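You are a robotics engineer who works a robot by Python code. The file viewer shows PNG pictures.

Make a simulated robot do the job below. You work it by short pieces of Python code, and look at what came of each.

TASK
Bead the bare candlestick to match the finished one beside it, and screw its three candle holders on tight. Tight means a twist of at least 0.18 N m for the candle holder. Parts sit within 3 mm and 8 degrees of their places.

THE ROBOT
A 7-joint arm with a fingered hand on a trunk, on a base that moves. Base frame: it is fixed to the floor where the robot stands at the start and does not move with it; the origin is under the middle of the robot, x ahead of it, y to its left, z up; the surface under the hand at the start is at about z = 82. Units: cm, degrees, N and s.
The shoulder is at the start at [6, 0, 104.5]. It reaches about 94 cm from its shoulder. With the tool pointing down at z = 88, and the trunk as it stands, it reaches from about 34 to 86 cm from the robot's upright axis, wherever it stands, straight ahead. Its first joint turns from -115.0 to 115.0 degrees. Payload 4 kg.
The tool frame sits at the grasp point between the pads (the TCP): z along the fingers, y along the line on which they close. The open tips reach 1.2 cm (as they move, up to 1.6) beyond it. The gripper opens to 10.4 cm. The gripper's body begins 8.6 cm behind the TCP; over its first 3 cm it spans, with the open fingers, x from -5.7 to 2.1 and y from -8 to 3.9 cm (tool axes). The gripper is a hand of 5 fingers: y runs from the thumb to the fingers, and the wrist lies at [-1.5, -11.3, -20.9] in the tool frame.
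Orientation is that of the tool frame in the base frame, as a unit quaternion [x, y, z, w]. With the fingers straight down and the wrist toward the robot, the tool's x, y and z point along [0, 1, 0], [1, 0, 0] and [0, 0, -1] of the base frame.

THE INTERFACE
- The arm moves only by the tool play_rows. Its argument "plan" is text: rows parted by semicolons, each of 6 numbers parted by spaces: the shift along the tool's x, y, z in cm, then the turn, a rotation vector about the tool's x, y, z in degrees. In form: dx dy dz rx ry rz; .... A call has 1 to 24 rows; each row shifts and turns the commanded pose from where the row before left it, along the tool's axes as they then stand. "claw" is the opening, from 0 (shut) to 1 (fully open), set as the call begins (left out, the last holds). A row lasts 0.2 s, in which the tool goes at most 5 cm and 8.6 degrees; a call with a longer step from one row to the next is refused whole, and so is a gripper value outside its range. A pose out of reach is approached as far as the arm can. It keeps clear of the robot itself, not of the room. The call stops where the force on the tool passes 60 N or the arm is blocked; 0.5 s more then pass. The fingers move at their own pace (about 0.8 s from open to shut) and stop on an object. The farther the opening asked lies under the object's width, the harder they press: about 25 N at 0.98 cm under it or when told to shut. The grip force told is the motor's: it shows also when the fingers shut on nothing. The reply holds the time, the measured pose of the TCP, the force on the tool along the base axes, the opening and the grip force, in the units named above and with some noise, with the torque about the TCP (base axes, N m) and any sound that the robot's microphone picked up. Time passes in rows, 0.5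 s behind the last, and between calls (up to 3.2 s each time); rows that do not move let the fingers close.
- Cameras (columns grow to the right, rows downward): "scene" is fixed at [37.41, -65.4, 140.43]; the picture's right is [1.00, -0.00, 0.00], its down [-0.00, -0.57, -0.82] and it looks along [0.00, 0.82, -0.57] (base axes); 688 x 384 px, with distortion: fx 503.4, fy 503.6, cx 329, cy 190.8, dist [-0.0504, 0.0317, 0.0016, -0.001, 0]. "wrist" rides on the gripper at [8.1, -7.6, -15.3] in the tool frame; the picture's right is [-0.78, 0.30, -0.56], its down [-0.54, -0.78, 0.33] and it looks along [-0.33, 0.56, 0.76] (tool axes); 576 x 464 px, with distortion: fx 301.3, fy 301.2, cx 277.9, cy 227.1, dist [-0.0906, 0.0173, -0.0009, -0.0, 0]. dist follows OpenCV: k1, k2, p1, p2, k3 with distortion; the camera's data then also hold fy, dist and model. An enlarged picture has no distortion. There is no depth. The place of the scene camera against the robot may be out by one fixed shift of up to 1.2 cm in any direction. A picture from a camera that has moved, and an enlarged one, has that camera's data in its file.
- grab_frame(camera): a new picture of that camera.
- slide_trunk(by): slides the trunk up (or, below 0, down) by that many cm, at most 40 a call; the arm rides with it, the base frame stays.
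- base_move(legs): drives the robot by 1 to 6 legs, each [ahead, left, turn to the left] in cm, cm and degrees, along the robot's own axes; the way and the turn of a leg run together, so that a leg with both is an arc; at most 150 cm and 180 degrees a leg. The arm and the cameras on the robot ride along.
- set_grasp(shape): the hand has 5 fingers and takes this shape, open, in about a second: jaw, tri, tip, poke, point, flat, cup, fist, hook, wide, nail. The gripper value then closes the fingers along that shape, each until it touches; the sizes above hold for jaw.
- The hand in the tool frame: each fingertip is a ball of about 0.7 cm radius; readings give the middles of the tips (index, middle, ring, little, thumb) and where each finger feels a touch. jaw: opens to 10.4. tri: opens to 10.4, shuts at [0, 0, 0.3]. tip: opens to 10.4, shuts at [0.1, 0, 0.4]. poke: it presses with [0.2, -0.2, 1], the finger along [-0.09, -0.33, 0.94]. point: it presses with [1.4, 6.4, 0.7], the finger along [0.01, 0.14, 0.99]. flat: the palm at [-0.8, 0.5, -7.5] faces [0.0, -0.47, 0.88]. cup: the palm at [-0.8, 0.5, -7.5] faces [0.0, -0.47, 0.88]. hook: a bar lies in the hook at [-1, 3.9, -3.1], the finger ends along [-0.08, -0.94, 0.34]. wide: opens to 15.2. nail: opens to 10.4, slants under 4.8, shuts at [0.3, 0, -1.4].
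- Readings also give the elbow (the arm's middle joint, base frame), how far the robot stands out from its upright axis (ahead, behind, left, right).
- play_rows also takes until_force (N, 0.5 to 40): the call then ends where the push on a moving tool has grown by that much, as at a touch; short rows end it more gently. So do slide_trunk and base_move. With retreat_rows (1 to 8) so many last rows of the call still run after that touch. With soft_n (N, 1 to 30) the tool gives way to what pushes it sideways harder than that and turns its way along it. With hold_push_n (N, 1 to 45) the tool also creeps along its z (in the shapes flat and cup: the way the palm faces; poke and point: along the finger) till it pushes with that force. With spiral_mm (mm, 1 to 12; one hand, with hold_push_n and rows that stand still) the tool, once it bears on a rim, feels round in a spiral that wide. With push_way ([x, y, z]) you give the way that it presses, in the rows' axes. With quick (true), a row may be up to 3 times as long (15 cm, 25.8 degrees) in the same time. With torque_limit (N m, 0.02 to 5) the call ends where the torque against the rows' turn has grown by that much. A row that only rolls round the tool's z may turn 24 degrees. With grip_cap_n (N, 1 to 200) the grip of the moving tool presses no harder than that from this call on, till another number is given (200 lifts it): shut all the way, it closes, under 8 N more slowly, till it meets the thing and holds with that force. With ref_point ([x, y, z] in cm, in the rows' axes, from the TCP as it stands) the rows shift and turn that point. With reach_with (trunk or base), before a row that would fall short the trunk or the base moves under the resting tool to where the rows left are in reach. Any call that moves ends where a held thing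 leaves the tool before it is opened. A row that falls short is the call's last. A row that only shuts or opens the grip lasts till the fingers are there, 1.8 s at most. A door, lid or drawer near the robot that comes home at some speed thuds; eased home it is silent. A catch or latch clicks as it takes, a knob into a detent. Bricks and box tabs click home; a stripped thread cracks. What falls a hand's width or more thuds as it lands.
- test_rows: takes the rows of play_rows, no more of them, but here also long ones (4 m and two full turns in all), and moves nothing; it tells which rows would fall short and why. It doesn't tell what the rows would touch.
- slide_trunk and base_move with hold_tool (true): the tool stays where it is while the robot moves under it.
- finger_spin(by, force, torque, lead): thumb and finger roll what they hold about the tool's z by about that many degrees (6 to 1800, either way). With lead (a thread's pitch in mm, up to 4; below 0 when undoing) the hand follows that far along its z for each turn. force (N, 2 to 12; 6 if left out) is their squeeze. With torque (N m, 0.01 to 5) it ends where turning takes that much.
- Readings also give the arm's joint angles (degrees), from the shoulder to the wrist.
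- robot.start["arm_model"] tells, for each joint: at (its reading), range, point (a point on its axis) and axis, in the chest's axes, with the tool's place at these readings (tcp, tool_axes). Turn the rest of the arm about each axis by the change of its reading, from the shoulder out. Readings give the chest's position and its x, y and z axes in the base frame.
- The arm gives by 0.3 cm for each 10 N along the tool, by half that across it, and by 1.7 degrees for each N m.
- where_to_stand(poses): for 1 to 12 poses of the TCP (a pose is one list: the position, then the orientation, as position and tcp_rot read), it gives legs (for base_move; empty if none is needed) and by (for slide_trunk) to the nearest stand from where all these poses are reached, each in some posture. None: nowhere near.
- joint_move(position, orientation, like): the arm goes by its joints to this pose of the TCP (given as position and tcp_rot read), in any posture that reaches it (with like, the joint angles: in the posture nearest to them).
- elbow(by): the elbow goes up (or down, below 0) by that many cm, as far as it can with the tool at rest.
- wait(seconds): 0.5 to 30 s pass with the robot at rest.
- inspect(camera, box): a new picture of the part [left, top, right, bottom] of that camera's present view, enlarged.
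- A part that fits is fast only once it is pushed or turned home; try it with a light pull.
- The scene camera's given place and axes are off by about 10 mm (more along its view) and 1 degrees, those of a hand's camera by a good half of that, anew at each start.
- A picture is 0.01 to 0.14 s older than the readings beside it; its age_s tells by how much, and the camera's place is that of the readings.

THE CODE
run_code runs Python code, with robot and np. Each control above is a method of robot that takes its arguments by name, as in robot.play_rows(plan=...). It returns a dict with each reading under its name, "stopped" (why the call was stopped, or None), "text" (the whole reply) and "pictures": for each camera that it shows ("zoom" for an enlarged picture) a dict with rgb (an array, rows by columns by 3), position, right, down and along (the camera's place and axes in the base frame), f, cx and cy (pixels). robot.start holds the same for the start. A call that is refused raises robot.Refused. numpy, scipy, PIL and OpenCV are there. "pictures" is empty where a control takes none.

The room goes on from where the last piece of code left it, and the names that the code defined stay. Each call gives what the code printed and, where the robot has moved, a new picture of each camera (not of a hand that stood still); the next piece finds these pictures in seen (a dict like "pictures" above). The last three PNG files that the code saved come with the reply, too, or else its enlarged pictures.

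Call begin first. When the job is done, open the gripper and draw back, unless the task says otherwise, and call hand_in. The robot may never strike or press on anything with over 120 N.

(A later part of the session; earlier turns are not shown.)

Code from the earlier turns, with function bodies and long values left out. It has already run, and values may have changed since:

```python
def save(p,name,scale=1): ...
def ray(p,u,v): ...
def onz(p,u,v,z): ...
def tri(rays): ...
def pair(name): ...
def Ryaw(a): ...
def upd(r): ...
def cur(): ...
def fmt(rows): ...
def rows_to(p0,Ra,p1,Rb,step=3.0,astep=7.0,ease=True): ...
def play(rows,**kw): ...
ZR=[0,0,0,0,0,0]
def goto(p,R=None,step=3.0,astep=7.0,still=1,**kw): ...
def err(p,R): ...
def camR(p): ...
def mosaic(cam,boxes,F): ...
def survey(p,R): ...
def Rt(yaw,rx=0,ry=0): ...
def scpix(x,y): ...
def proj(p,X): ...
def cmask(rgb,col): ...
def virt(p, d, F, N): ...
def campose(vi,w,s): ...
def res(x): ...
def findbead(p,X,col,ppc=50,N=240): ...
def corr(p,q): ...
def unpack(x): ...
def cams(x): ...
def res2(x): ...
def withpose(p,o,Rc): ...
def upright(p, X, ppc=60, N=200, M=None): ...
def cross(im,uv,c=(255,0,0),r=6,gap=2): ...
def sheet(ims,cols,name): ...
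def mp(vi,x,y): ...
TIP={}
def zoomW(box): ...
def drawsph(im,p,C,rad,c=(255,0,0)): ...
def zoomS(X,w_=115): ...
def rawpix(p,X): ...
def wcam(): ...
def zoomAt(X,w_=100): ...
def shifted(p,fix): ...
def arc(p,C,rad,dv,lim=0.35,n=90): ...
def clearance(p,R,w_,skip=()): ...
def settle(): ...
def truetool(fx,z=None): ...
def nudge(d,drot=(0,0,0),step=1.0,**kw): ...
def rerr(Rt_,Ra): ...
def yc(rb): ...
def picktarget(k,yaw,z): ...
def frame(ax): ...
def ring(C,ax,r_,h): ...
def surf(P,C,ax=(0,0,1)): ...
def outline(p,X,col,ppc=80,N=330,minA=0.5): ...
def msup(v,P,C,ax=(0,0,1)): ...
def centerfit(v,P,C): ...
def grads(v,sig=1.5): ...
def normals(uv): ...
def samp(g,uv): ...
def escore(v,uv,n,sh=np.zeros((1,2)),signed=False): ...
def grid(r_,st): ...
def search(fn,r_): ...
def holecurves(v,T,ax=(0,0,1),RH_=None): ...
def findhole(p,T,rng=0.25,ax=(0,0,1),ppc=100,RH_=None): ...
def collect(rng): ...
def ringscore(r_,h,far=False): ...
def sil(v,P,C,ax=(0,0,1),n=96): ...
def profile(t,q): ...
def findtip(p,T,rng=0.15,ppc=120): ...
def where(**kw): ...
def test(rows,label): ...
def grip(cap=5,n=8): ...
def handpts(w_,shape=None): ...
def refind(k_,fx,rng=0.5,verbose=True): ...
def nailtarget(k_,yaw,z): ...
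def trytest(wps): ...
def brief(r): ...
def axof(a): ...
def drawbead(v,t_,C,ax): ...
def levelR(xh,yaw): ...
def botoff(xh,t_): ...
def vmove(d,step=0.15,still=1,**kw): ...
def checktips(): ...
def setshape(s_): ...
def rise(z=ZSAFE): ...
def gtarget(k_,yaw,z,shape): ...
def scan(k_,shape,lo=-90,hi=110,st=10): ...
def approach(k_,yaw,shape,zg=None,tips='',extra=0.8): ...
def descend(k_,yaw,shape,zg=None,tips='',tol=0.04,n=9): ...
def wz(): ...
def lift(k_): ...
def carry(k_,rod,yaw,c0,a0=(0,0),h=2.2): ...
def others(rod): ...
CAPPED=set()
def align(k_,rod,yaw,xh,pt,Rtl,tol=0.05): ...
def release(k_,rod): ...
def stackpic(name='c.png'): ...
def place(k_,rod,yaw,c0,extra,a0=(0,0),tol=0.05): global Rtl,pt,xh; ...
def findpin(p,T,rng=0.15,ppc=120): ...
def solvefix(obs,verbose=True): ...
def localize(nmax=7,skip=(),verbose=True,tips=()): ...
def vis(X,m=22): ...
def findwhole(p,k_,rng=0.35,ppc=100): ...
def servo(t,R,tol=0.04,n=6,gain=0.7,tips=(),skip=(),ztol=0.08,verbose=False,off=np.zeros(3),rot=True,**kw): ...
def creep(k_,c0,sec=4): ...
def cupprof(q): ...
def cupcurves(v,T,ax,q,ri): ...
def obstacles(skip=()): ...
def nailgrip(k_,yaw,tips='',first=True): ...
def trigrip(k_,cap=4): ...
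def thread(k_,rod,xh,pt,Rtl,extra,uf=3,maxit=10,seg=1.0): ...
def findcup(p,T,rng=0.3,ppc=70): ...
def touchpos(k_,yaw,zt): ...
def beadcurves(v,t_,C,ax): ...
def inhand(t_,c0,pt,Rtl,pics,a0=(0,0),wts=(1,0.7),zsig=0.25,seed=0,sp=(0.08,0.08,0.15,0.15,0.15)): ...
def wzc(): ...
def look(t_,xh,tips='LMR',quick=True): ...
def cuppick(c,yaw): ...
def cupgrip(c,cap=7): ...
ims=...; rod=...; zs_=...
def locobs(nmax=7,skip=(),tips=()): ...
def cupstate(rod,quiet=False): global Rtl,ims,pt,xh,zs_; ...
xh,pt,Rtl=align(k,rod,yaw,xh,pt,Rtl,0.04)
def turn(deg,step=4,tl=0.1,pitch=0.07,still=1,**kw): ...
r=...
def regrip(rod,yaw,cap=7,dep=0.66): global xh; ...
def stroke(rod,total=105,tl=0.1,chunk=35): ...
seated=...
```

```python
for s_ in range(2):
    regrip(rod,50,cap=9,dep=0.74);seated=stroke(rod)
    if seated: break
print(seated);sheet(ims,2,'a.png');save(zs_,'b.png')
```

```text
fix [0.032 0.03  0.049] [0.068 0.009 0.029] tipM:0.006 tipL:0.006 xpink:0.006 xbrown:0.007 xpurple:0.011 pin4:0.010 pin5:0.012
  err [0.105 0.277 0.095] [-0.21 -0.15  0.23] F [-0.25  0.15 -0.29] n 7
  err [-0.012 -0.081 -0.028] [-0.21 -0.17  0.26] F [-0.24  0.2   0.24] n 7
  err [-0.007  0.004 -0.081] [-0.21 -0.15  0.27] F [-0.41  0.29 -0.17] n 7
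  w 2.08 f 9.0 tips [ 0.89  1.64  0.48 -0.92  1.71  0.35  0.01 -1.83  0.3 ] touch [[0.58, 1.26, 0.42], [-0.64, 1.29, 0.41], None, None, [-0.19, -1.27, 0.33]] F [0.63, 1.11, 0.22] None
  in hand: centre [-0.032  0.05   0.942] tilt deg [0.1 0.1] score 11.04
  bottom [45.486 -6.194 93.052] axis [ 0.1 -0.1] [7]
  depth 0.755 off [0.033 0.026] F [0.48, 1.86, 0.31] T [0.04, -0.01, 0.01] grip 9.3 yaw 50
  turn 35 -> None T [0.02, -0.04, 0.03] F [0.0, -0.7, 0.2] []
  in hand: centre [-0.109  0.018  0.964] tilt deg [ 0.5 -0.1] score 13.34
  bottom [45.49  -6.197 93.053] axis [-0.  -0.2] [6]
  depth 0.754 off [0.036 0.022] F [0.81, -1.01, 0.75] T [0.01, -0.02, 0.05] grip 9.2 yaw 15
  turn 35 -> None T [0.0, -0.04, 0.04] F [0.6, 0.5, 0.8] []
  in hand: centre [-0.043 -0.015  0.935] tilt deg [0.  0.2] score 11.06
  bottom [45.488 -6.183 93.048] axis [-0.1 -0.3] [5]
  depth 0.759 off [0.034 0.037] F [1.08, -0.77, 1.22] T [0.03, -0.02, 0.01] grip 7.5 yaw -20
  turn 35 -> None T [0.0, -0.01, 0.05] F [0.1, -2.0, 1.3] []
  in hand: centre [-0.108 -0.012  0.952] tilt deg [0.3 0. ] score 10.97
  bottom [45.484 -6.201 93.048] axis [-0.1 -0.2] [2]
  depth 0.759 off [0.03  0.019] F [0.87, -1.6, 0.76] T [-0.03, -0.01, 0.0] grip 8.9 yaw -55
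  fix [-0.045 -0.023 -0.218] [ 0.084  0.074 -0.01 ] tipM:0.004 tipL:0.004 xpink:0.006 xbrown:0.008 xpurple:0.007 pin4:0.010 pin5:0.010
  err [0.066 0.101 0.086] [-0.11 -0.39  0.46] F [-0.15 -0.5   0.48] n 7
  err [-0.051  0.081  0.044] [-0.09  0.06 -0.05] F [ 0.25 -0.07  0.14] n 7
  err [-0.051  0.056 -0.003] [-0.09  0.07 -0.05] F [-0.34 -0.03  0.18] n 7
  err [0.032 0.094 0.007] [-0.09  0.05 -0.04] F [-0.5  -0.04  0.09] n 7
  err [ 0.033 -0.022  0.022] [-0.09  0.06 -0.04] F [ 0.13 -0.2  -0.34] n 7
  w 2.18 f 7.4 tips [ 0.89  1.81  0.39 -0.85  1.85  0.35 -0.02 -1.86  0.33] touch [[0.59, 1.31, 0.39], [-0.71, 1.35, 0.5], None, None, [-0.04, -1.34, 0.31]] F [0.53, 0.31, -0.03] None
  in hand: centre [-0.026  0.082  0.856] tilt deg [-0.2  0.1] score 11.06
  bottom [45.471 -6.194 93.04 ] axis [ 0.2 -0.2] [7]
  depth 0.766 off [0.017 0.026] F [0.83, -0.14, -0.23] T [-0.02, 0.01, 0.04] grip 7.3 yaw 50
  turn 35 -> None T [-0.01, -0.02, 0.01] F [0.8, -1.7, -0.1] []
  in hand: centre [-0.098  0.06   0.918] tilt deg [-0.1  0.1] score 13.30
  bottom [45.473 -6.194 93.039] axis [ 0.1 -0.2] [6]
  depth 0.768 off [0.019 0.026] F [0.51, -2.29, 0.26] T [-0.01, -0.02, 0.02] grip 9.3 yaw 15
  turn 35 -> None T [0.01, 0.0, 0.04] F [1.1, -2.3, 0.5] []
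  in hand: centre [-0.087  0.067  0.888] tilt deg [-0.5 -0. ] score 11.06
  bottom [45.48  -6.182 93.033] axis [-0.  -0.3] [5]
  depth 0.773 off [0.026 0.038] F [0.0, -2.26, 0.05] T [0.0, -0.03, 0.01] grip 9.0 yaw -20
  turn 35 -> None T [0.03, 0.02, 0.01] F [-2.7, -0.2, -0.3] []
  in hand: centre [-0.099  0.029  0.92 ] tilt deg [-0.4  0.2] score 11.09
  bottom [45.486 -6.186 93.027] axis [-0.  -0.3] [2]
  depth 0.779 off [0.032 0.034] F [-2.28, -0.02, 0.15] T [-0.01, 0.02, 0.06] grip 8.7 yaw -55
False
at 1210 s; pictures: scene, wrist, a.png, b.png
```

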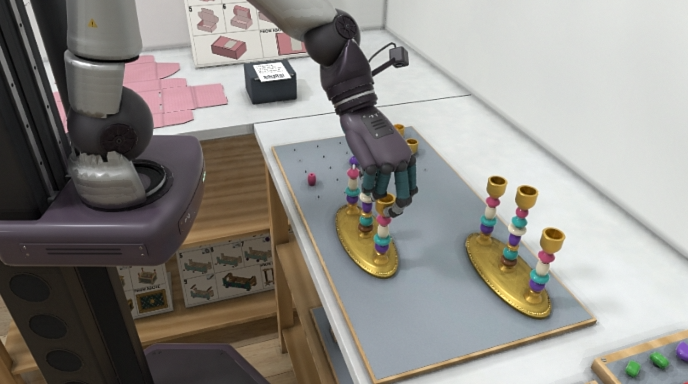

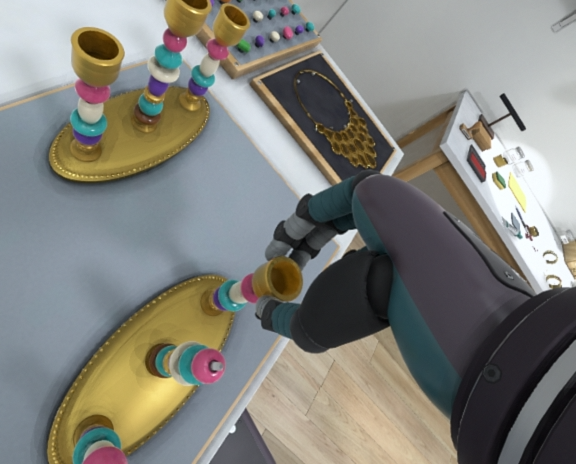

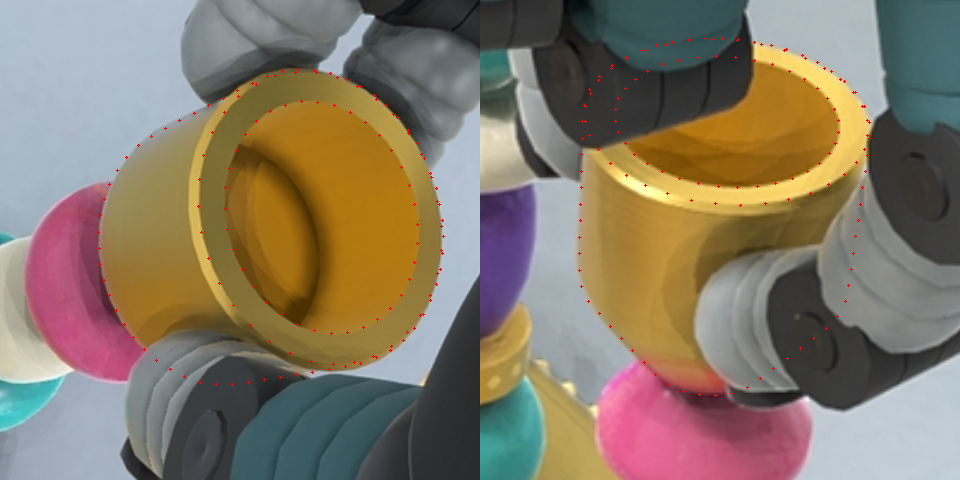

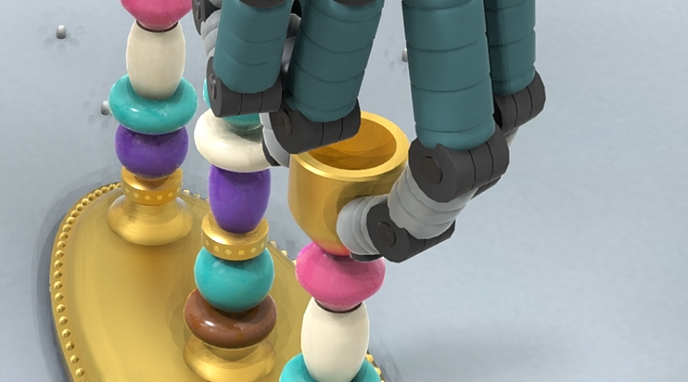

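```python
play([ZR]*4,claw=3.7/10.4);rise(101);CAPPED.add('R')
LV=[]
for p_,a in (([47,-2,101],0),([50,3,101],50),([46,0,102],100)):
    goto(p_,a);settle();fx=localize(tips='')
    LV.append({k_:shifted(zoomAt(TIP[k_]+[0,0,0.5 if k_=='R' else -0.5],100),fx) for k_ in 'LMR' if vis(TIP[k_],25)})
def triang(k_,fn,T,rng=0.2):
    rs=[]
    for lv in LV:
        if k_ in lv:
            o=fn(lv[k_],T,rng)
            if o: rs.append((lv[k_]['position'],o[0]))
    return tri(rs) if len(rs)>1 else None
def findface(p,T,rng=0.2,ppc=100,r_=0.5):
    v=grads(virt(p,T-p['position'],ppc*np.linalg.norm(T-p['position']),200));o=proj(v,ring(T,(0,0,1),r_,0));i=proj(v,ring(T,(0,0,1),0.312,0))
    sh,sc_,bg=search(lambda G:0.5*escore(v,o,normals(o),G)*(r_>0.4)+escore(v,i,normals(i),G),rng*ppc)
    return ray(v,*(np.array([v['cx'],v['cy']])+sh))[1],sc_,bg,v
for k_ in 'LM':
    print(k_,'tip',triang(k_,findtip,TIP[k_]),TIP[k_])
    print(k_,'bead top',triang(k_,(lambda p,T,r_:findface(p,T,r_,r_=0.5)) if False else findface,TIP[k_]-[0,0,0.78]))
print('cup',triang('R',findcup,TIP['R']+[0,0,2.2]))
ims=[upright(lv['R'],TIP['R']+[0,0,0.3],ppc=80,N=400,M=460)['rgb'] for lv in LV if 'R' in lv];sheet(ims,3,'a.png')
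```

```text
fix [ 0.097 -0.052 -0.   ] [-0.049 -0.067 -0.029] xbrown:0.001 mL:0.004 mM:0.003 pin6:0.002
  fix [-0.053  0.003  0.088] [ 0.02  -0.016 -0.04 ] xbrown:0.007 xpurple:0.005 c2:0.006 pin4:0.003 pin5:0.006 c1:0.002 pin1:0.005
  fix [ 0.02  -0.196 -0.05 ] [-0.045 -0.035  0.042] mL:0.002 xbrown:0.004 xpink:0.006 xpurple:0.009 pin4:0.007 pin5:0.011 pin1:0.008
L tip (array([41.591,  6.444, 93.791]), [np.float64(0.00714045230589698), np.float64(0.008910037845859349), np.float64(0.004460530441092443)]) [41.595  6.422 93.817]
L bead top (array([41.588,  6.455, 93.03 ]), [np.float64(0.009954099084009618), np.float64(0.009781549532549087), np.float64(0.00738307918704212)])
M tip (array([43.533,  0.126, 96.335]), [np.float64(0.011970534177829948), np.float64(0.011392130610775913), np.float64(0.008923354250212488)]) [43.522  0.103 96.343]
M bead top (array([43.558,  0.168, 95.485]), [np.float64(0.009487200526089241), np.float64(0.010047543953596515), np.float64(0.0044781857535874416)])
cup (array([45.478, -6.192, 95.984]), [np.float64(0.010682167428212241), np.float64(0.0011244918466700175), np.float64(0.011795619941184906)])
at 1221 s; pictures: scene, wrist, a.png
```

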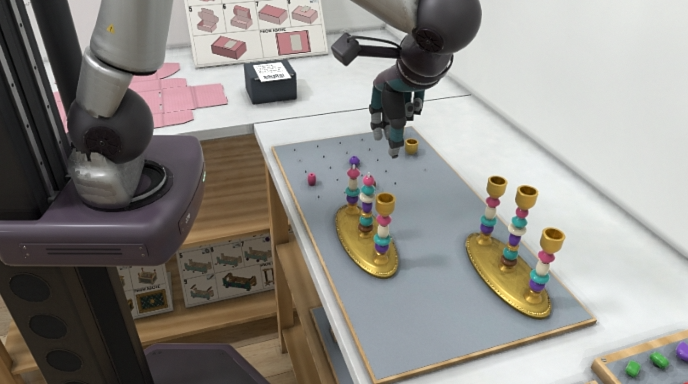

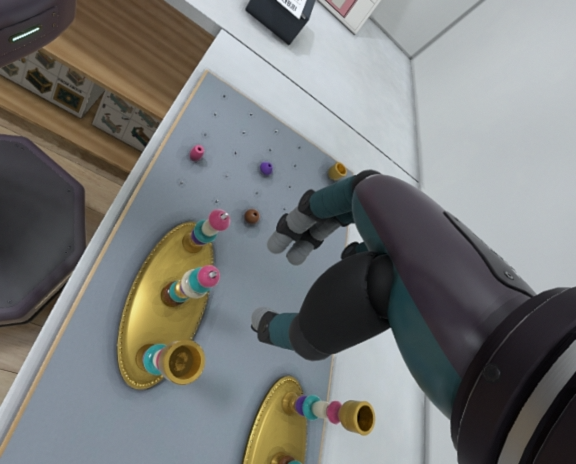

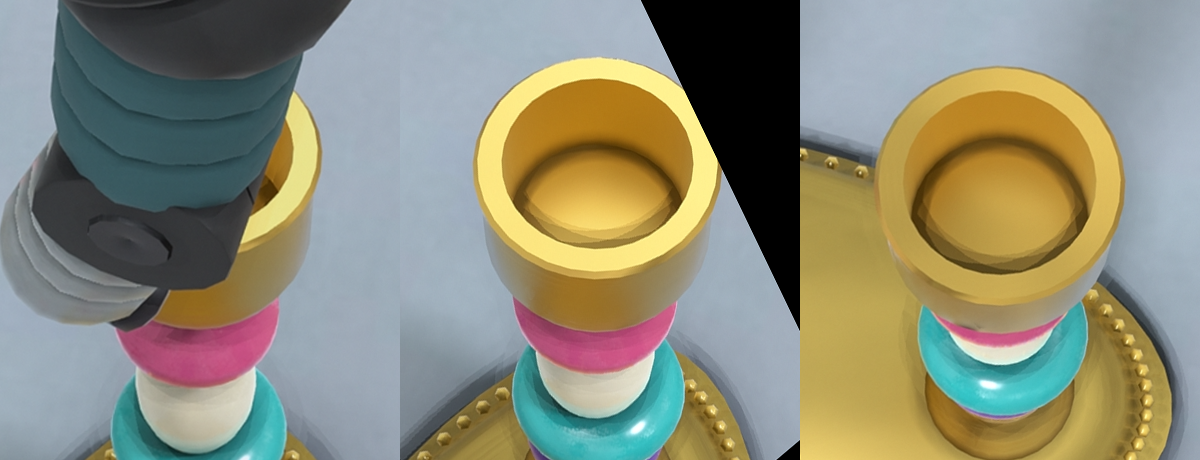

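```python
import inspect as _i
print(cur())
```

```text
(array([ 46.13,   0.26, 101.84]), array([[-0.984, -0.177,  0.004],
       [-0.177,  0.984, -0.002],
       [-0.004, -0.002, -1.   ]]))
at 1221 s; pictures: none, as the robot has not moved
```

```python
rod='R';dep=0.785
C=TIP[rod]+[0,0,-dep+1.485];tg=C-Ryaw(50)@[0,0.07,0.85]
print(tg,[clearance([tg[0],tg[1],z],50,3.7,('rodR',)) for z in (tg[2],97,99,101)])
r=goto([tg[0],tg[1],101.5],50,step=2,astep=6,still=2);brief(r)
```

```text
[45.409 -6.273 95.357] [(2.9, 'stM'), (3.2, 'stM'), (4.1, 'stM'), (5.5, 'stM')]
  w 3.49 f 0.1 tips [ 0.87  2.43  0.42 -0.9   2.61  0.36 -0.05 -2.64  0.27] touch None F [0.13, 0.0, -0.28] None
at 1223 s; pictures: scene, wrist
```

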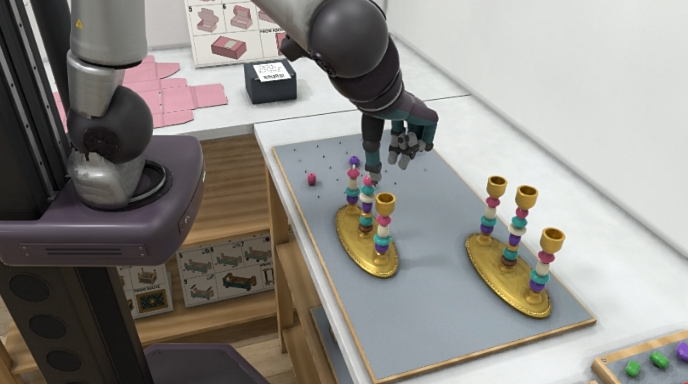

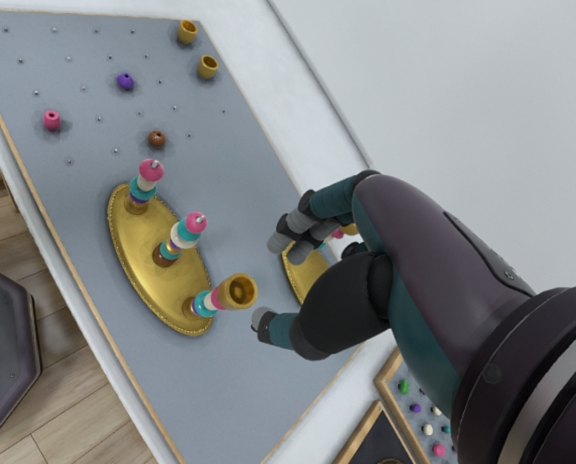

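```python
goto([tg[0],tg[1],98.2],50,step=1.2)
o=servo([tg[0],tg[1],98.0],50,tol=0.1,ztol=0.3,n=3,tips=others(rod))
r=vmove([0,0,tg[2]-o[0][2]],step=0.5,until_force=3);brief(r)
if not r['stopped']:
    regrip(rod,50,cap=9,dep=0.785)
    sheet(ims,2,'a.png')
```

```text
fix [-0.097 -0.092  0.081] [ 0.011 -0.053  0.049] tipM:0.004 tipL:0.005 xpink:0.007 xbrown:0.003 xpurple:0.007 pin4:0.008 pin5:0.012
  err [-0.006  0.145 -0.202] [ 0.15 -0.06  0.34] F [ 0.27 -0.12  0.58] n 7
  err [-0.021  0.062 -0.093] [ 0.15 -0.05  0.34] F [ 0.16 -0.08  0.29] n 7
  w 3.49 f 0.0 tips [ 0.87  2.43  0.42 -0.9   2.61  0.36 -0.05 -2.64  0.27] touch None F [0.1, -0.3, 0.4] None
  fix [-0.002 -0.031 -0.058] [ 0.125  0.041 -0.046] tipM:0.003 tipL:0.003 xpink:0.007 xbrown:0.007 xpurple:0.009 pin4:0.011 pin5:0.012
  err [0.102 0.008 0.066] [ 0.17 -0.1  -0.16] F [0.32 0.13 0.23] n 7
  err [-0.006  0.072  0.132] [ 0.17 -0.12 -0.16] F [-0.33 -0.12  0.14] n 7
  err [-0.01  -0.064 -0.017] [ 0.17 -0.1  -0.16] F [-0.12  0.01  0.14] n 7
  err [-0.013  0.003 -0.067] [ 0.18 -0.08 -0.16] F [-0.27  0.23 -0.45] n 7
  w 1.95 f 6.6 tips [ 0.86  1.64  0.54 -0.95  1.72  0.42  0.   -1.93  0.25] touch [[0.67, 1.31, 0.46], [-0.64, 1.26, 0.39], None, None, [0.11, -1.35, 0.33]] F [0.77, 0.85, 0.05] None
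  in hand: centre [0.001 0.065 0.908] tilt deg [-0.2 -0.2] score 10.77
  bottom [45.467 -6.196 93.022] axis [ 0.1 -0.1] [7]
  depth 0.785 off [0.013 0.024] F [1.24, 1.33, -0.19] T [0.0, 0.0, -0.04] grip 6.5 yaw 50
at 1236 s; pictures: scene, wrist, a.png
```

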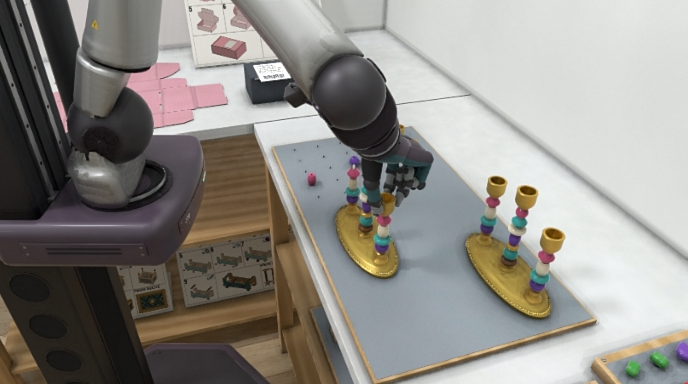

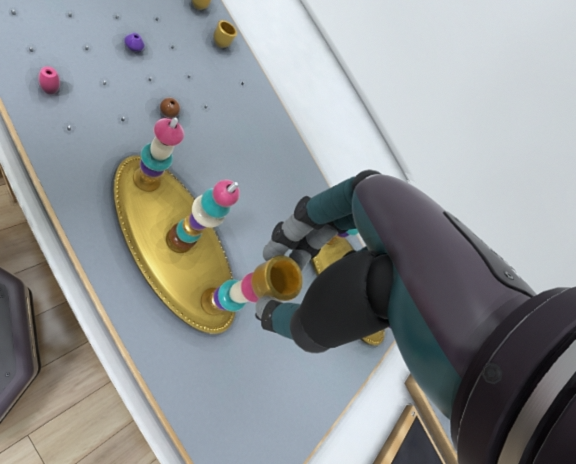

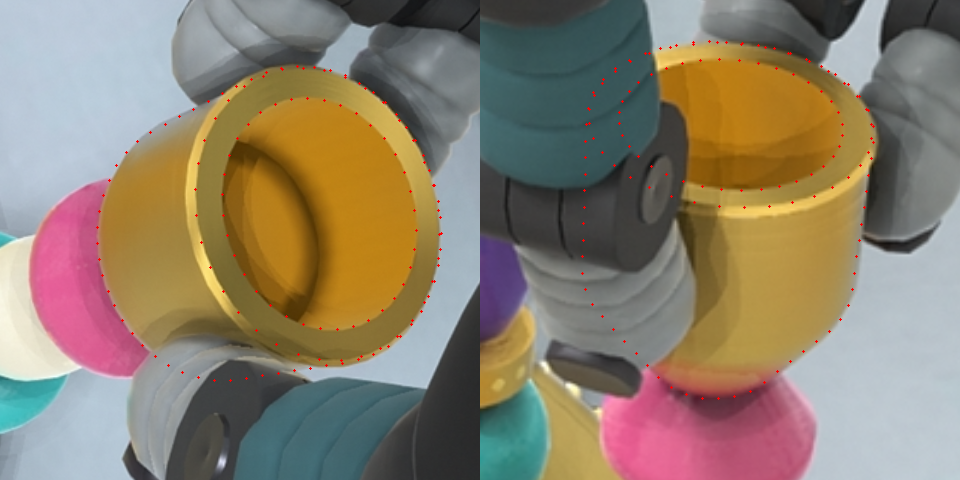

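```python
vmove([0.03,0.03,0],step=0.05)
done=stroke(rod,105,tl=0.1);print(done);sheet(ims,2,'a.png')
```

```text
turn 35 -> None T [0.02, -0.04, 0.01] F [0.9, -0.9, 0.3] []
  in hand: centre [-0.038  0.033  0.911] tilt deg [ 0.1 -0.3] score 13.04
  bottom [45.474 -6.195 93.021] axis [ 0.  -0.2] [6]
  depth 0.785 off [0.021 0.025] F [1.19, -1.31, -0.13] T [0.01, 0.01, 0.0] grip 8.3 yaw 15
  turn 35 -> None T [0.03, -0.04, 0.04] F [-0.2, 0.0, 2.6] []
  in hand: centre [0.001 0.027 0.863] tilt deg [-0.3 -0.5] score 10.80
  bottom [45.489 -6.183 93.014] axis [-0.3 -0.3] [5]
  depth 0.793 off [0.035 0.037] F [0.47, 0.75, 1.41] T [0.02, 0.0, 0.03] grip 8.5 yaw -19
  turn 35 -> None T [-0.02, 0.01, 0.05] F [0.8, -0.6, 1.1] []
  in hand: centre [-0.07   0.047  0.882] tilt deg [ 0.  -0.2] score 11.04
  bottom [45.468 -6.202 93.014] axis [-0.  -0.2] [1]
  depth 0.792 off [0.014 0.018] F [0.05, -0.39, 1.7] T [-0.03, 0.01, 0.01] grip 8.0 yaw -55
False
at 1245 s; pictures: scene, wrist, a.png
```

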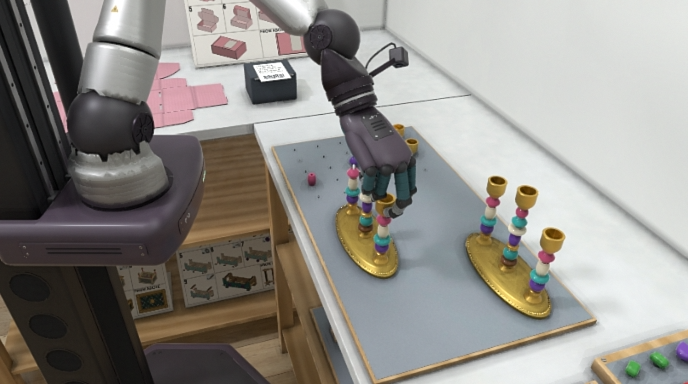

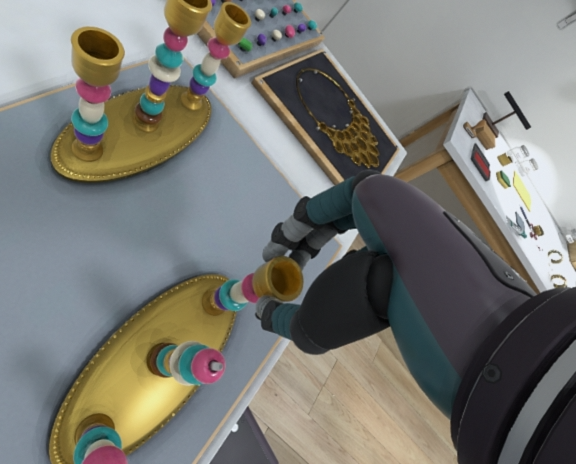

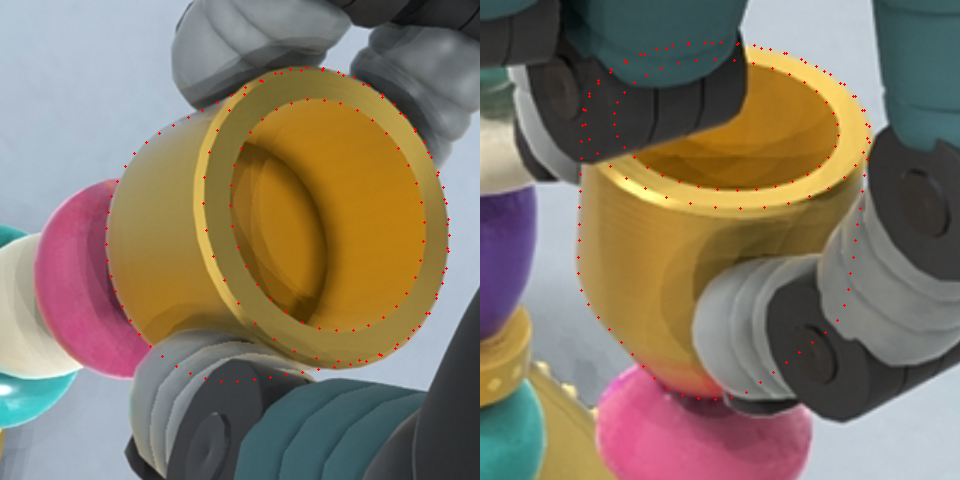

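```python
for j in range(2):
    regrip(rod,50,cap=14,dep=0.79)
    done=stroke(rod,105,tl=0.1);print('== stroke',j,done)
    if done: break
sheet(ims,2,'a.png')
```

```text
fix [-0.041  0.014  0.047] [-0.01   0.015 -0.062] tipM:0.003 tipL:0.001 xpink:0.007 xbrown:0.005 xpurple:0.007 pin4:0.009 pin5:0.014
  err [0.045 0.026 0.064] [-0.38 -0.37  0.31] F [-0.21 -0.31 -0.35] n 7
  w 2.12 f 14.1 tips [ 0.87  1.65  0.43 -0.87  1.75  0.28  0.   -1.75  0.3 ] touch [[0.65, 1.17, 0.39], [-0.68, 1.33, 0.36], None, None, [0.04, -1.25, 0.36]] F [1.13, 0.75, 0.09] None
  in hand: centre [-0.018  0.088  0.779] tilt deg [0.3 0.1] score 10.68
  bottom [45.459 -6.194 93.002] axis [ 0.2 -0.1] [7]
  depth 0.805 off [0.006 0.026] F [2.01, 1.31, 0.14] T [0.03, -0.04, -0.02] grip 14.3 yaw 50
  turn 35 -> None T [0.07, 0.01, 0.01] F [-0.8, 0.8, -0.1] []
  in hand: centre [-0.009  0.049  0.856] tilt deg [-0.1 -0.2] score 13.48
  bottom [45.466 -6.199 93.002] axis [ 0.  -0.2] [6]
  depth 0.805 off [0.012 0.021] F [-1.31, 2.32, -0.11] T [0.06, 0.01, 0.05] grip 13.9 yaw 15
  turn 35 -> None T [0.01, -0.02, 0.03] F [0.6, -3.3, 0.8] []
  in hand: centre [-0.049  0.099  0.877] tilt deg [ 0.1 -0. ] score 11.02
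  bottom [45.458 -6.192 92.998] axis [-0.2 -0.4] [5]
  depth 0.809 off [0.004 0.028] F [0.95, -2.55, 0.05] T [-0.02, 0.0, 0.02] grip 13.9 yaw -20
  turn 35 -> None T [-0.03, -0.02, 0.04] F [-0.4, 0.1, 0.8] []
  in hand: centre [-0.036  0.067  0.864] tilt deg [-0.1 -0.1] score 10.78
  bottom [45.455 -6.205 92.982] axis [-0.1 -0.1] [2]
  depth 0.825 off [0.001 0.015] F [0.4, -0.25, 0.22] T [0.02, -0.03, 0.05] grip 13.8 yaw -55
== stroke 0 False
  fix [-0.036 -0.034 -0.061] [-0.012  0.053 -0.005] tipM:0.005 tipL:0.003 xpink:0.007 xbrown:0.008 xpurple:0.009 pin4:0.010 pin5:0.012
  err [0.013 0.179 0.077] [ 0.1  -0.19  0.13] F [-0.07 -0.09 -0.39] n 7
  err [ 0.004  0.028 -0.018] [ 0.11 -0.19  0.15] F [-0.03 -0.15  0.29] n 7
  w 2.07 f 9.9 tips [ 0.85  1.74  0.41 -0.94  1.68  0.43  0.03 -1.84  0.24] touch [[0.67, 1.34, 0.42], [-0.68, 1.31, 0.39], None, None, [0.12, -1.31, 0.3]] F [0.68, 0.94, 0.01] None
  in hand: centre [0.026 0.049 0.888] tilt deg [-0.1 -0.1] score 10.80
  bottom [45.442 -6.213 92.987] axis [ 0.1 -0.1] [7]
  depth 0.820 off [-0.012  0.006] F [1.35, 1.21, 0.0] T [0.07, -0.04, -0.01] grip 9.6 yaw 50
  turn 35 -> None T [-0.02, -0.02, 0.06] F [0.1, 1.5, -0.7] []
  in hand: centre [0.074 0.034 0.922] tilt deg [ 0.2 -0.2] score 12.90
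  bottom [45.444 -6.212 92.982] axis [-0.  -0.2] [6]
  depth 0.825 off [-0.01   0.008] F [-0.27, 1.07, 0.16] T [-0.03, 0.01, 0.06] grip 9.4 yaw 15
  turn 35 -> None T [-0.01, -0.01, 0.05] F [0.2, 1.0, -0.1] []
  in hand: centre [0.038 0.031 0.909] tilt deg [-0.1 -0.4] score 10.87
  bottom [45.444 -6.198 92.976] axis [-0.2 -0.4] [5]
  depth 0.831 off [-0.009  0.022] F [0.49, 0.45, -0.08] T [0.04, -0.01, 0.03] grip 9.6 yaw -20
  turn 35 -> None T [0.02, 0.02, 0.07] F [0.0, 1.5, -0.1] []
  in hand: centre [0.017 0.008 0.918] tilt deg [-0.  -0.1] score 11.20
  bottom [45.444 -6.201 92.957] axis [-0.2 -0.2] [2]
  depth 0.850 off [-0.01   0.018] F [-0.19, 1.32, -0.09] T [0.03, 0.02, 0.04] grip 13.9 yaw -55
== stroke 1 False
at 1283 s; pictures: scene, wrist, a.png
```

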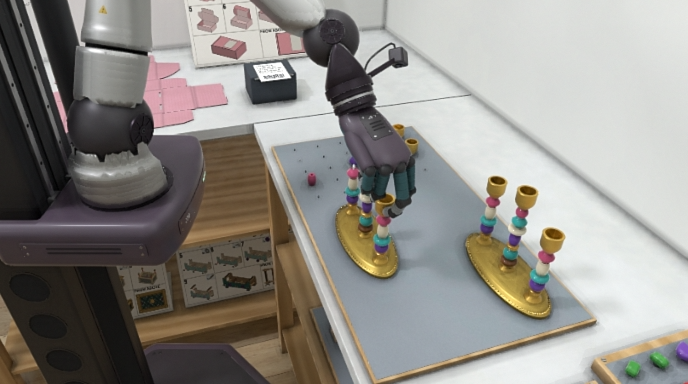

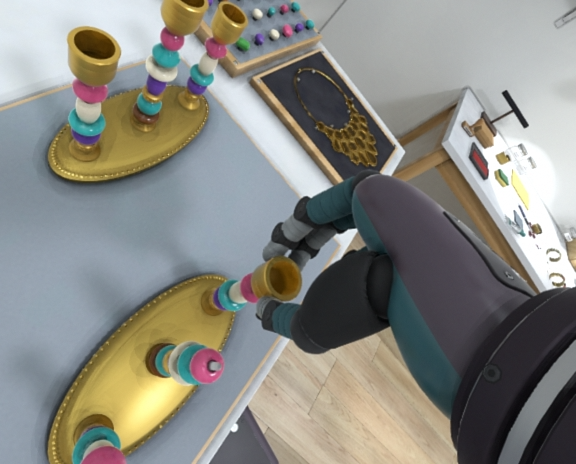

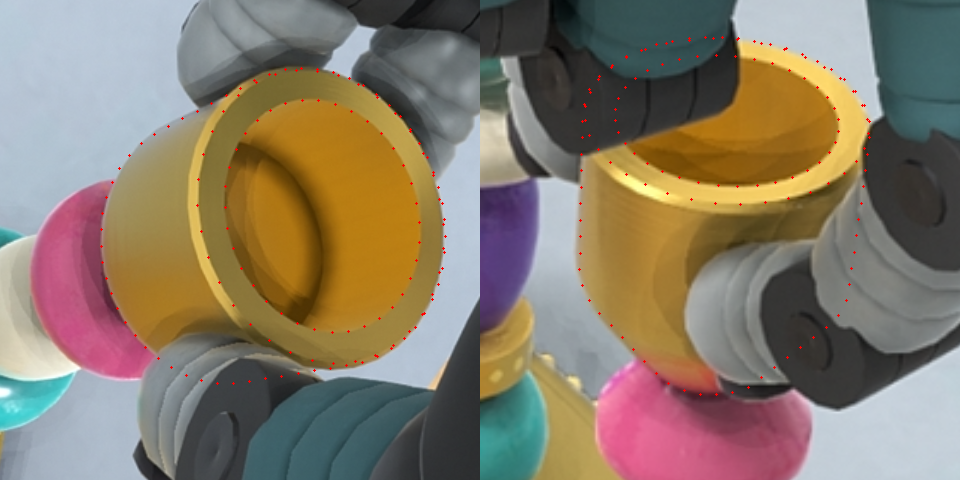

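```python
for j in range(3):
    regrip(rod,50,cap=14,dep=0.85)
    done=stroke(rod,105,tl=0.1);print('== stroke',j,done)
    if done: break
sheet(ims,2,'a.png')
```

```text
fix [ 0.044 -0.006  0.074] [-0.024 -0.106  0.064] tipM:0.005 tipL:0.006 xpink:0.008 xbrown:0.008 xpurple:0.010 pin4:0.014 pin5:0.012
  err [ 0.031 -0.081 -0.01 ] [-0.05  0.02  0.02] F [ 0.06  0.13 -0.02] n 7
  err [ 0.032 -0.003 -0.064] [-0.05  0.04  0.03] F [-0.05 -0.23  0.1 ] n 7
  w 1.89 f 12.7 tips [ 0.92  1.66  0.4  -0.81  1.72  0.41  0.06 -1.85  0.23] touch [[0.71, 1.19, 0.37], [-0.62, 1.2, 0.4], None, None, [-0.01, -1.43, 0.31]] F [0.69, 0.93, 0.19] None
  in hand: centre [-0.027  0.024  0.885] tilt deg [-0.2  0.2] score 10.88
  bottom [45.43  -6.222 92.97 ] axis [ 0.2 -0.1] [7]
  depth 0.837 off [-0.024 -0.002] F [0.7, 1.58, 0.1] T [0.04, -0.03, -0.05] grip 12.6 yaw 50
  turn 35 -> None T [0.04, -0.02, 0.03] F [1.2, 0.9, 2.4] []
  in hand: centre [-0.053  0.031  0.857] tilt deg [-0. -0.] score 13.05
  bottom [45.429 -6.224 92.964] axis [-0.1 -0.2] [6]
  depth 0.842 off [-0.024 -0.004] F [0.59, 0.34, 1.73] T [0.0, 0.0, 0.06] grip 14.1 yaw 15
  turn 35 -> None T [0.0, -0.06, 0.07] F [-1.1, -3.0, 0.5] []
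  in hand: centre [-0.044  0.023  0.874] tilt deg [-0.3 -0.2] score 11.06
  bottom [45.44  -6.212 92.962] axis [-0.3 -0.4] [4]
  depth 0.844 off [-0.014  0.008] F [-1.13, -2.25, 0.75] T [-0.01, -0.05, 0.06] grip 13.6 yaw -20
  turn 35 -> None T [-0.06, -0.02, 0.04] F [0.5, -1.2, 0.6] []
  in hand: centre [-0.002  0.001  0.867] tilt deg [0.  0.1] score 10.88
  bottom [45.434 -6.209 92.938] axis [-0.1 -0.1] [2]
  depth 0.868 off [-0.02   0.011] F [0.67, -2.08, 0.68] T [-0.03, -0.06, 0.1] grip 14.1 yaw -55
== stroke 0 False
  fix [-0.07  -0.055  0.053] [-0.068 -0.046  0.071] tipM:0.009 tipL:0.010 xpink:0.008 xbrown:0.010 xpurple:0.011 pin4:0.013 pin5:0.011
  err [-0.024  0.037  0.027] [-0.51 -0.36  0.35] F [0.02 0.41 0.29] n 7
  w 2.12 f 9.3 tips [ 0.77  1.74  0.38 -0.92  1.72  0.44  0.01 -1.87  0.3 ] touch [[0.6, 1.3, 0.41], [-0.57, 1.16, 0.39], None, None, [0.14, -1.31, 0.24]] F [-0.13, 0.04, 0.06] None
  in hand: centre [0.045 0.073 0.836] tilt deg [0.4 0.2] score 10.76
  bottom [45.424 -6.215 92.949] axis [ 0.2 -0.1] [7]
  depth 0.858 off [-0.03   0.005] F [-0.39, 0.22, 0.12] T [-0.01, 0.0, 0.04] grip 10.4 yaw 50
  turn 35 -> None T [0.03, 0.01, 0.12] F [-0.3, -0.9, 0.3] []
  in hand: centre [0.111 0.086 0.849] tilt deg [0.2 0.3] score 13.23
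  bottom [45.428 -6.221 92.951] axis [-0.  -0.2] [6]
  depth 0.855 off [-0.026 -0.001] F [-0.34, -1.44, 0.09] T [0.03, 0.04, 0.11] grip 13.8 yaw 15
  turn 35 -> None T [0.02, -0.01, 0.14] F [-0.2, -3.3, 0.3] []
  in hand: centre [0.06  0.118 0.835] tilt deg [-0.2 -0.1] score 10.74
  bottom [45.436 -6.206 92.955] axis [-0.3 -0.4] [4]
  depth 0.852 off [-0.018  0.014] F [0.16, -2.85, 0.22] T [0.01, 0.02, 0.17] grip 13.4 yaw -20
  turn 35 -> None T [0.02, 0.02, 0.18] F [-2.3, -2.1, 1.2] []
  in hand: centre [0.092 0.103 0.872] tilt deg [0.  0.1] score 10.89
  bottom [45.448 -6.206 92.952] axis [ 0.2 -0.2] [2]
  depth 0.854 off [-0.005  0.014] F [-2.11, -1.33, 0.09] T [0.0, 0.02, 0.16] grip 14.6 yaw -55
== stroke 1 False
  fix [-0.156 -0.041 -0.01 ] [ 0.021 -0.12  -0.07 ] tipM:0.010 tipL:0.017 xpink:0.010 xbrown:0.006 xpurple:0.005 pin4:0.014 pin5:0.011
  err [0.026 0.193 0.261] [-0.06  0.04  0.25] F [-0.01  0.18 -0.01] n 7
  err [ 0.034  0.021 -0.008] [-0.05  0.05  0.26] F [-0.23 -0.31 -0.05] n 7
  w 2.14 f 10.0 tips [ 0.91  1.8   0.4  -0.91  1.8   0.39 -0.01 -1.84  0.32] touch [[0.5, 1.42, 0.39], [-0.57, 1.26, 0.36], None, None, [-0.01, -1.31, 0.28]] F [-0.34, 0.02, 0.05] None
  in hand: centre [0.005 0.133 0.873] tilt deg [-0.1 -0.1] score 10.71
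  bottom [45.44  -6.198 92.932] axis [-0.  -0.2] [7]
  depth 0.875 off [-0.013  0.022] F [-0.42, -0.4, -0.24] T [0.01, 0.03, 0.0] grip 10.2 yaw 50
  turn 35 -> stopped in row 5: the torque grew by the amount asked; the commanded pose is now the measured one T [0.04, 0.0, 0.13] F [-0.1, -0.2, 0.1] []
  in hand: centre [-0.08   0.075  0.869] tilt deg [0.2 0.6] score 11.09
  bottom [45.427 -6.2   92.928] axis [ 0.1 -0.1] [7]
  depth 0.879 off [-0.026  0.019] F [-0.43, -0.51, 0.43] T [0.04, -0.03, 0.14] grip 13.8 yaw 34
== stroke 2 True
at 1337 s; pictures: scene, wrist, a.png
```

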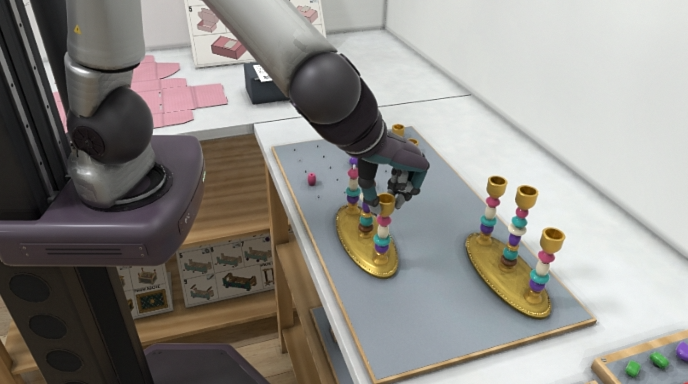

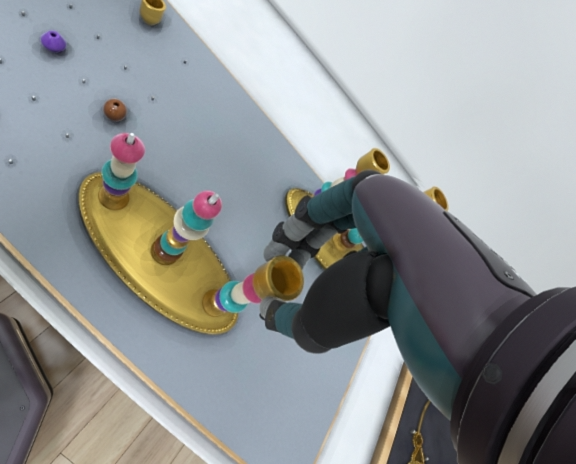

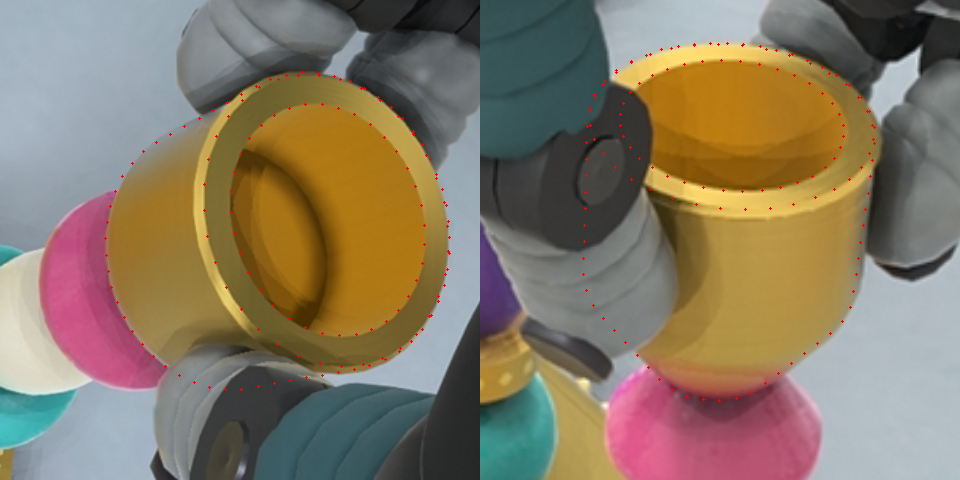

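```python
def tq(n=4):
    v=[]
    for i in range(n):
        r=settle();v.append(r['wrist_torque']+r['mean force'])
    v=np.array(v);m=v.mean(0);print('   Tmean',m[:3].round(3),'sd %.3f'%v[:,2].std(),'F',m[3:].round(2),'grip',r['finger_force'],'yaw %.1f'%np.degrees(np.arctan2(cur()[1][1,1],cur()[1][0,1])));return m
r=grip(22,5);brief(r);tq()
print(r['text'])
for i in range(3):
    r=turn(8,step=1.5,tl=0.12);m=tq()
    if m[2]>0.23: break
cupstate(rod);checktips()
```

```text
w 1.91 f 21.9 tips [ 0.89  1.73  0.41 -0.99  1.64  0.39 -0.16 -1.7   0.3 ] touch [[0.69, 1.33, 0.4], [-0.69, 1.31, 0.36], None, None, [-0.19, -1.36, 0.34]] F [0.02, -1.89, 0.01] None
   Tmean [-0.008  0.     0.14 ] sd 0.023 F [ 0.64 -3.13 -0.04] grip 22.0 yaw 34.5
clock: 1337.6
position: [45.28, -6.22, 95.25]
tcp_rot: [0.466, 0.885, 0.004, -0.002]
force: [-0.3, -2.2, -0.7]
mean force: [0.02, -1.89, 0.01]
wrist_torque: [0.0, -0.03, 0.11]
width: 1.91
finger_force: 21.9
shape: tri
fingertips: [[0.89, 1.73, 0.41], [-0.99, 1.64, 0.39], [-2.55, -0.44, -6.57], [-3.73, -0.47, -7.09], [-0.16, -1.7, 0.3]]
touch: [[0.69, 1.33, 0.4], [-0.69, 1.31, 0.36], -, -, [-0.19, -1.36, 0.34]]
joint angles: [13.8, 12.0, -11.9, 118.7, 55.0, 43.2, -98.9]
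elbow: [13.33, -1.89, 138.76]
joints allow a turn about the tool's z of: [30.0, -170.0]
trunk travel left (down, up): [-62.7, 36.3]
robot x, y, heading: [0.33, -0.21, 0.1]
stands out: [51.0, 27.6, 27.6, 27.6]
chest position: [0.2, 0.15, 104.71]
chest axes: [[1.0, -0.0001, -0.001], [0.0001, 1.0, 0.0], [0.001, 0.0, 1.0]]
  turn 8 -> None T [-0.05, 0.02, 0.18] F [-0.5, -2.9, 0.5] []
   Tmean [-0.005 -0.005  0.128] sd 0.015 F [ 0.07 -3.46  0.09] grip 21.9 yaw 26.5
  turn 8 -> None T [0.02, -0.01, 0.16] F [-2.4, -3.9, -0.3] []
   Tmean [ 0.002 -0.03   0.098] sd 0.020 F [-2.16 -3.46  0.53] grip 22.4 yaw 18.5
  turn 8 -> None T [-0.02, -0.05, 0.12] F [-1.2, -3.1, 0.3] []
   Tmean [-0.     0.012  0.112] sd 0.023 F [-1.81 -3.72  0.77] grip 22.5 yaw 10.5
  in hand: centre [0.06  0.116 0.867] tilt deg [0.5 2. ] score 11.08
  bottom [45.34  -6.214 92.953] axis [1.8 0.2] [5]
  depth 0.854 off [-0.114  0.005] F [-1.49, -4.17, 0.8] T [0.01, -0.02, 0.14] grip 21.9 yaw 10
  tip L [0.061 0.069 0.   ] 4.92 1.78
  tip M [0.033 0.065 0.   ] 4.56 1.66
  tip R [-0.031  0.144  0.   ] 1.76 0.95
at 1352 s; pictures: scene, wrist, 4396_zoom.png, 4397_zoom.png, 4398_zoom.png
```

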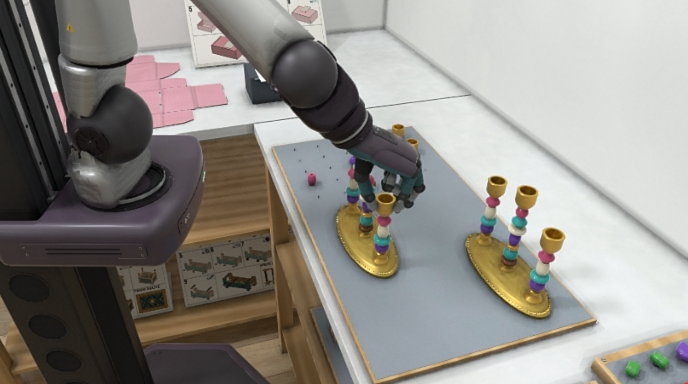

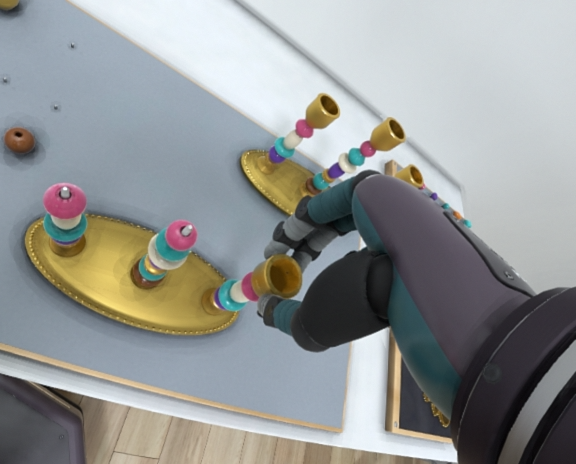

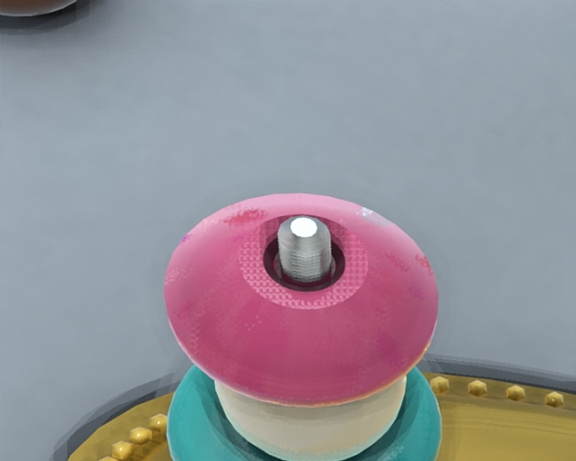

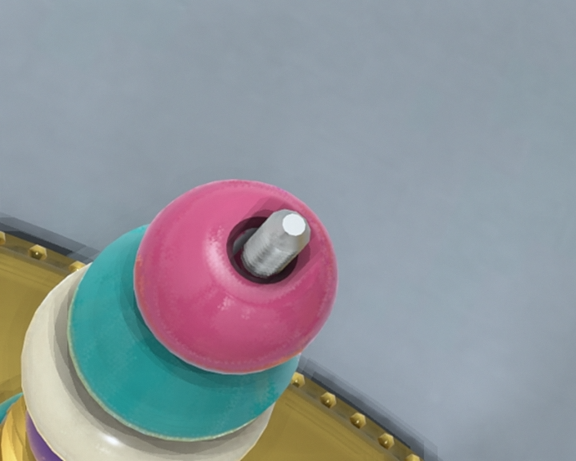

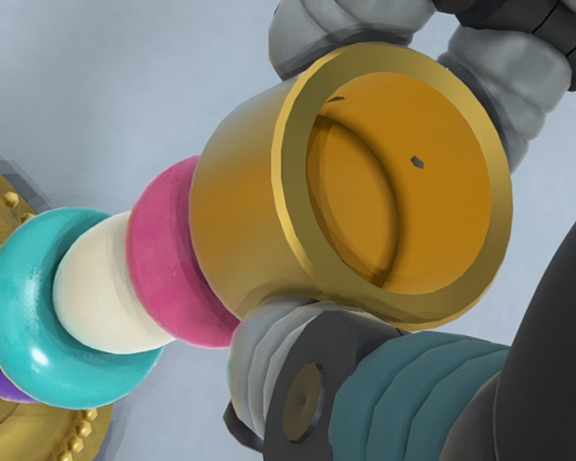

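```python
def unload(n=3,tol=0.9):
    for i in range(n):
        F=np.array(settle()['mean force'])-[0,0,0.2]
        if np.linalg.norm(F)<tol: break
        vmove(np.clip(F/np.array([45,45,35]),-0.1,0.1),step=0.05)
    return F
print(unload());tq()
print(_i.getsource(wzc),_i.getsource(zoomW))
i1=wzc()['rgb']
cupstate(rod)
r=turn(6,step=1.5,tl=0.15);tq();i2=wzc()['rgb']
r=turn(6,step=1.5,tl=0.15);tq();i3=wzc()['rgb']
sheet([i1,i2,i3],3,'a.png')
```

```text
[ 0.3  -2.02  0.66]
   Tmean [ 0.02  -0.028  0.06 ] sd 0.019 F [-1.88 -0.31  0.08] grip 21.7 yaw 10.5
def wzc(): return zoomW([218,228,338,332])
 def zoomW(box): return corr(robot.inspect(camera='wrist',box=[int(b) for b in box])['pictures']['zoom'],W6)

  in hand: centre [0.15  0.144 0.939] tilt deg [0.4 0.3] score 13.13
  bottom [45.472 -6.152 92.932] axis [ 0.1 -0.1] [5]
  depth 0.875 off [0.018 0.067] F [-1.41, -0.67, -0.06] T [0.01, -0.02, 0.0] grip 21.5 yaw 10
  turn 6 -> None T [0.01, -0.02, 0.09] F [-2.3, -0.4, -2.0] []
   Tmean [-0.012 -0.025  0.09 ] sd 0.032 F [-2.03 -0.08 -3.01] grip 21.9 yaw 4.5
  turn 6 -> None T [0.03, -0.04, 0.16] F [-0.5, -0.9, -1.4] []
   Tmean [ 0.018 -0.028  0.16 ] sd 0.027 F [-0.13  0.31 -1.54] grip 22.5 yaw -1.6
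at 1364 s; pictures: scene, wrist, a.png
```

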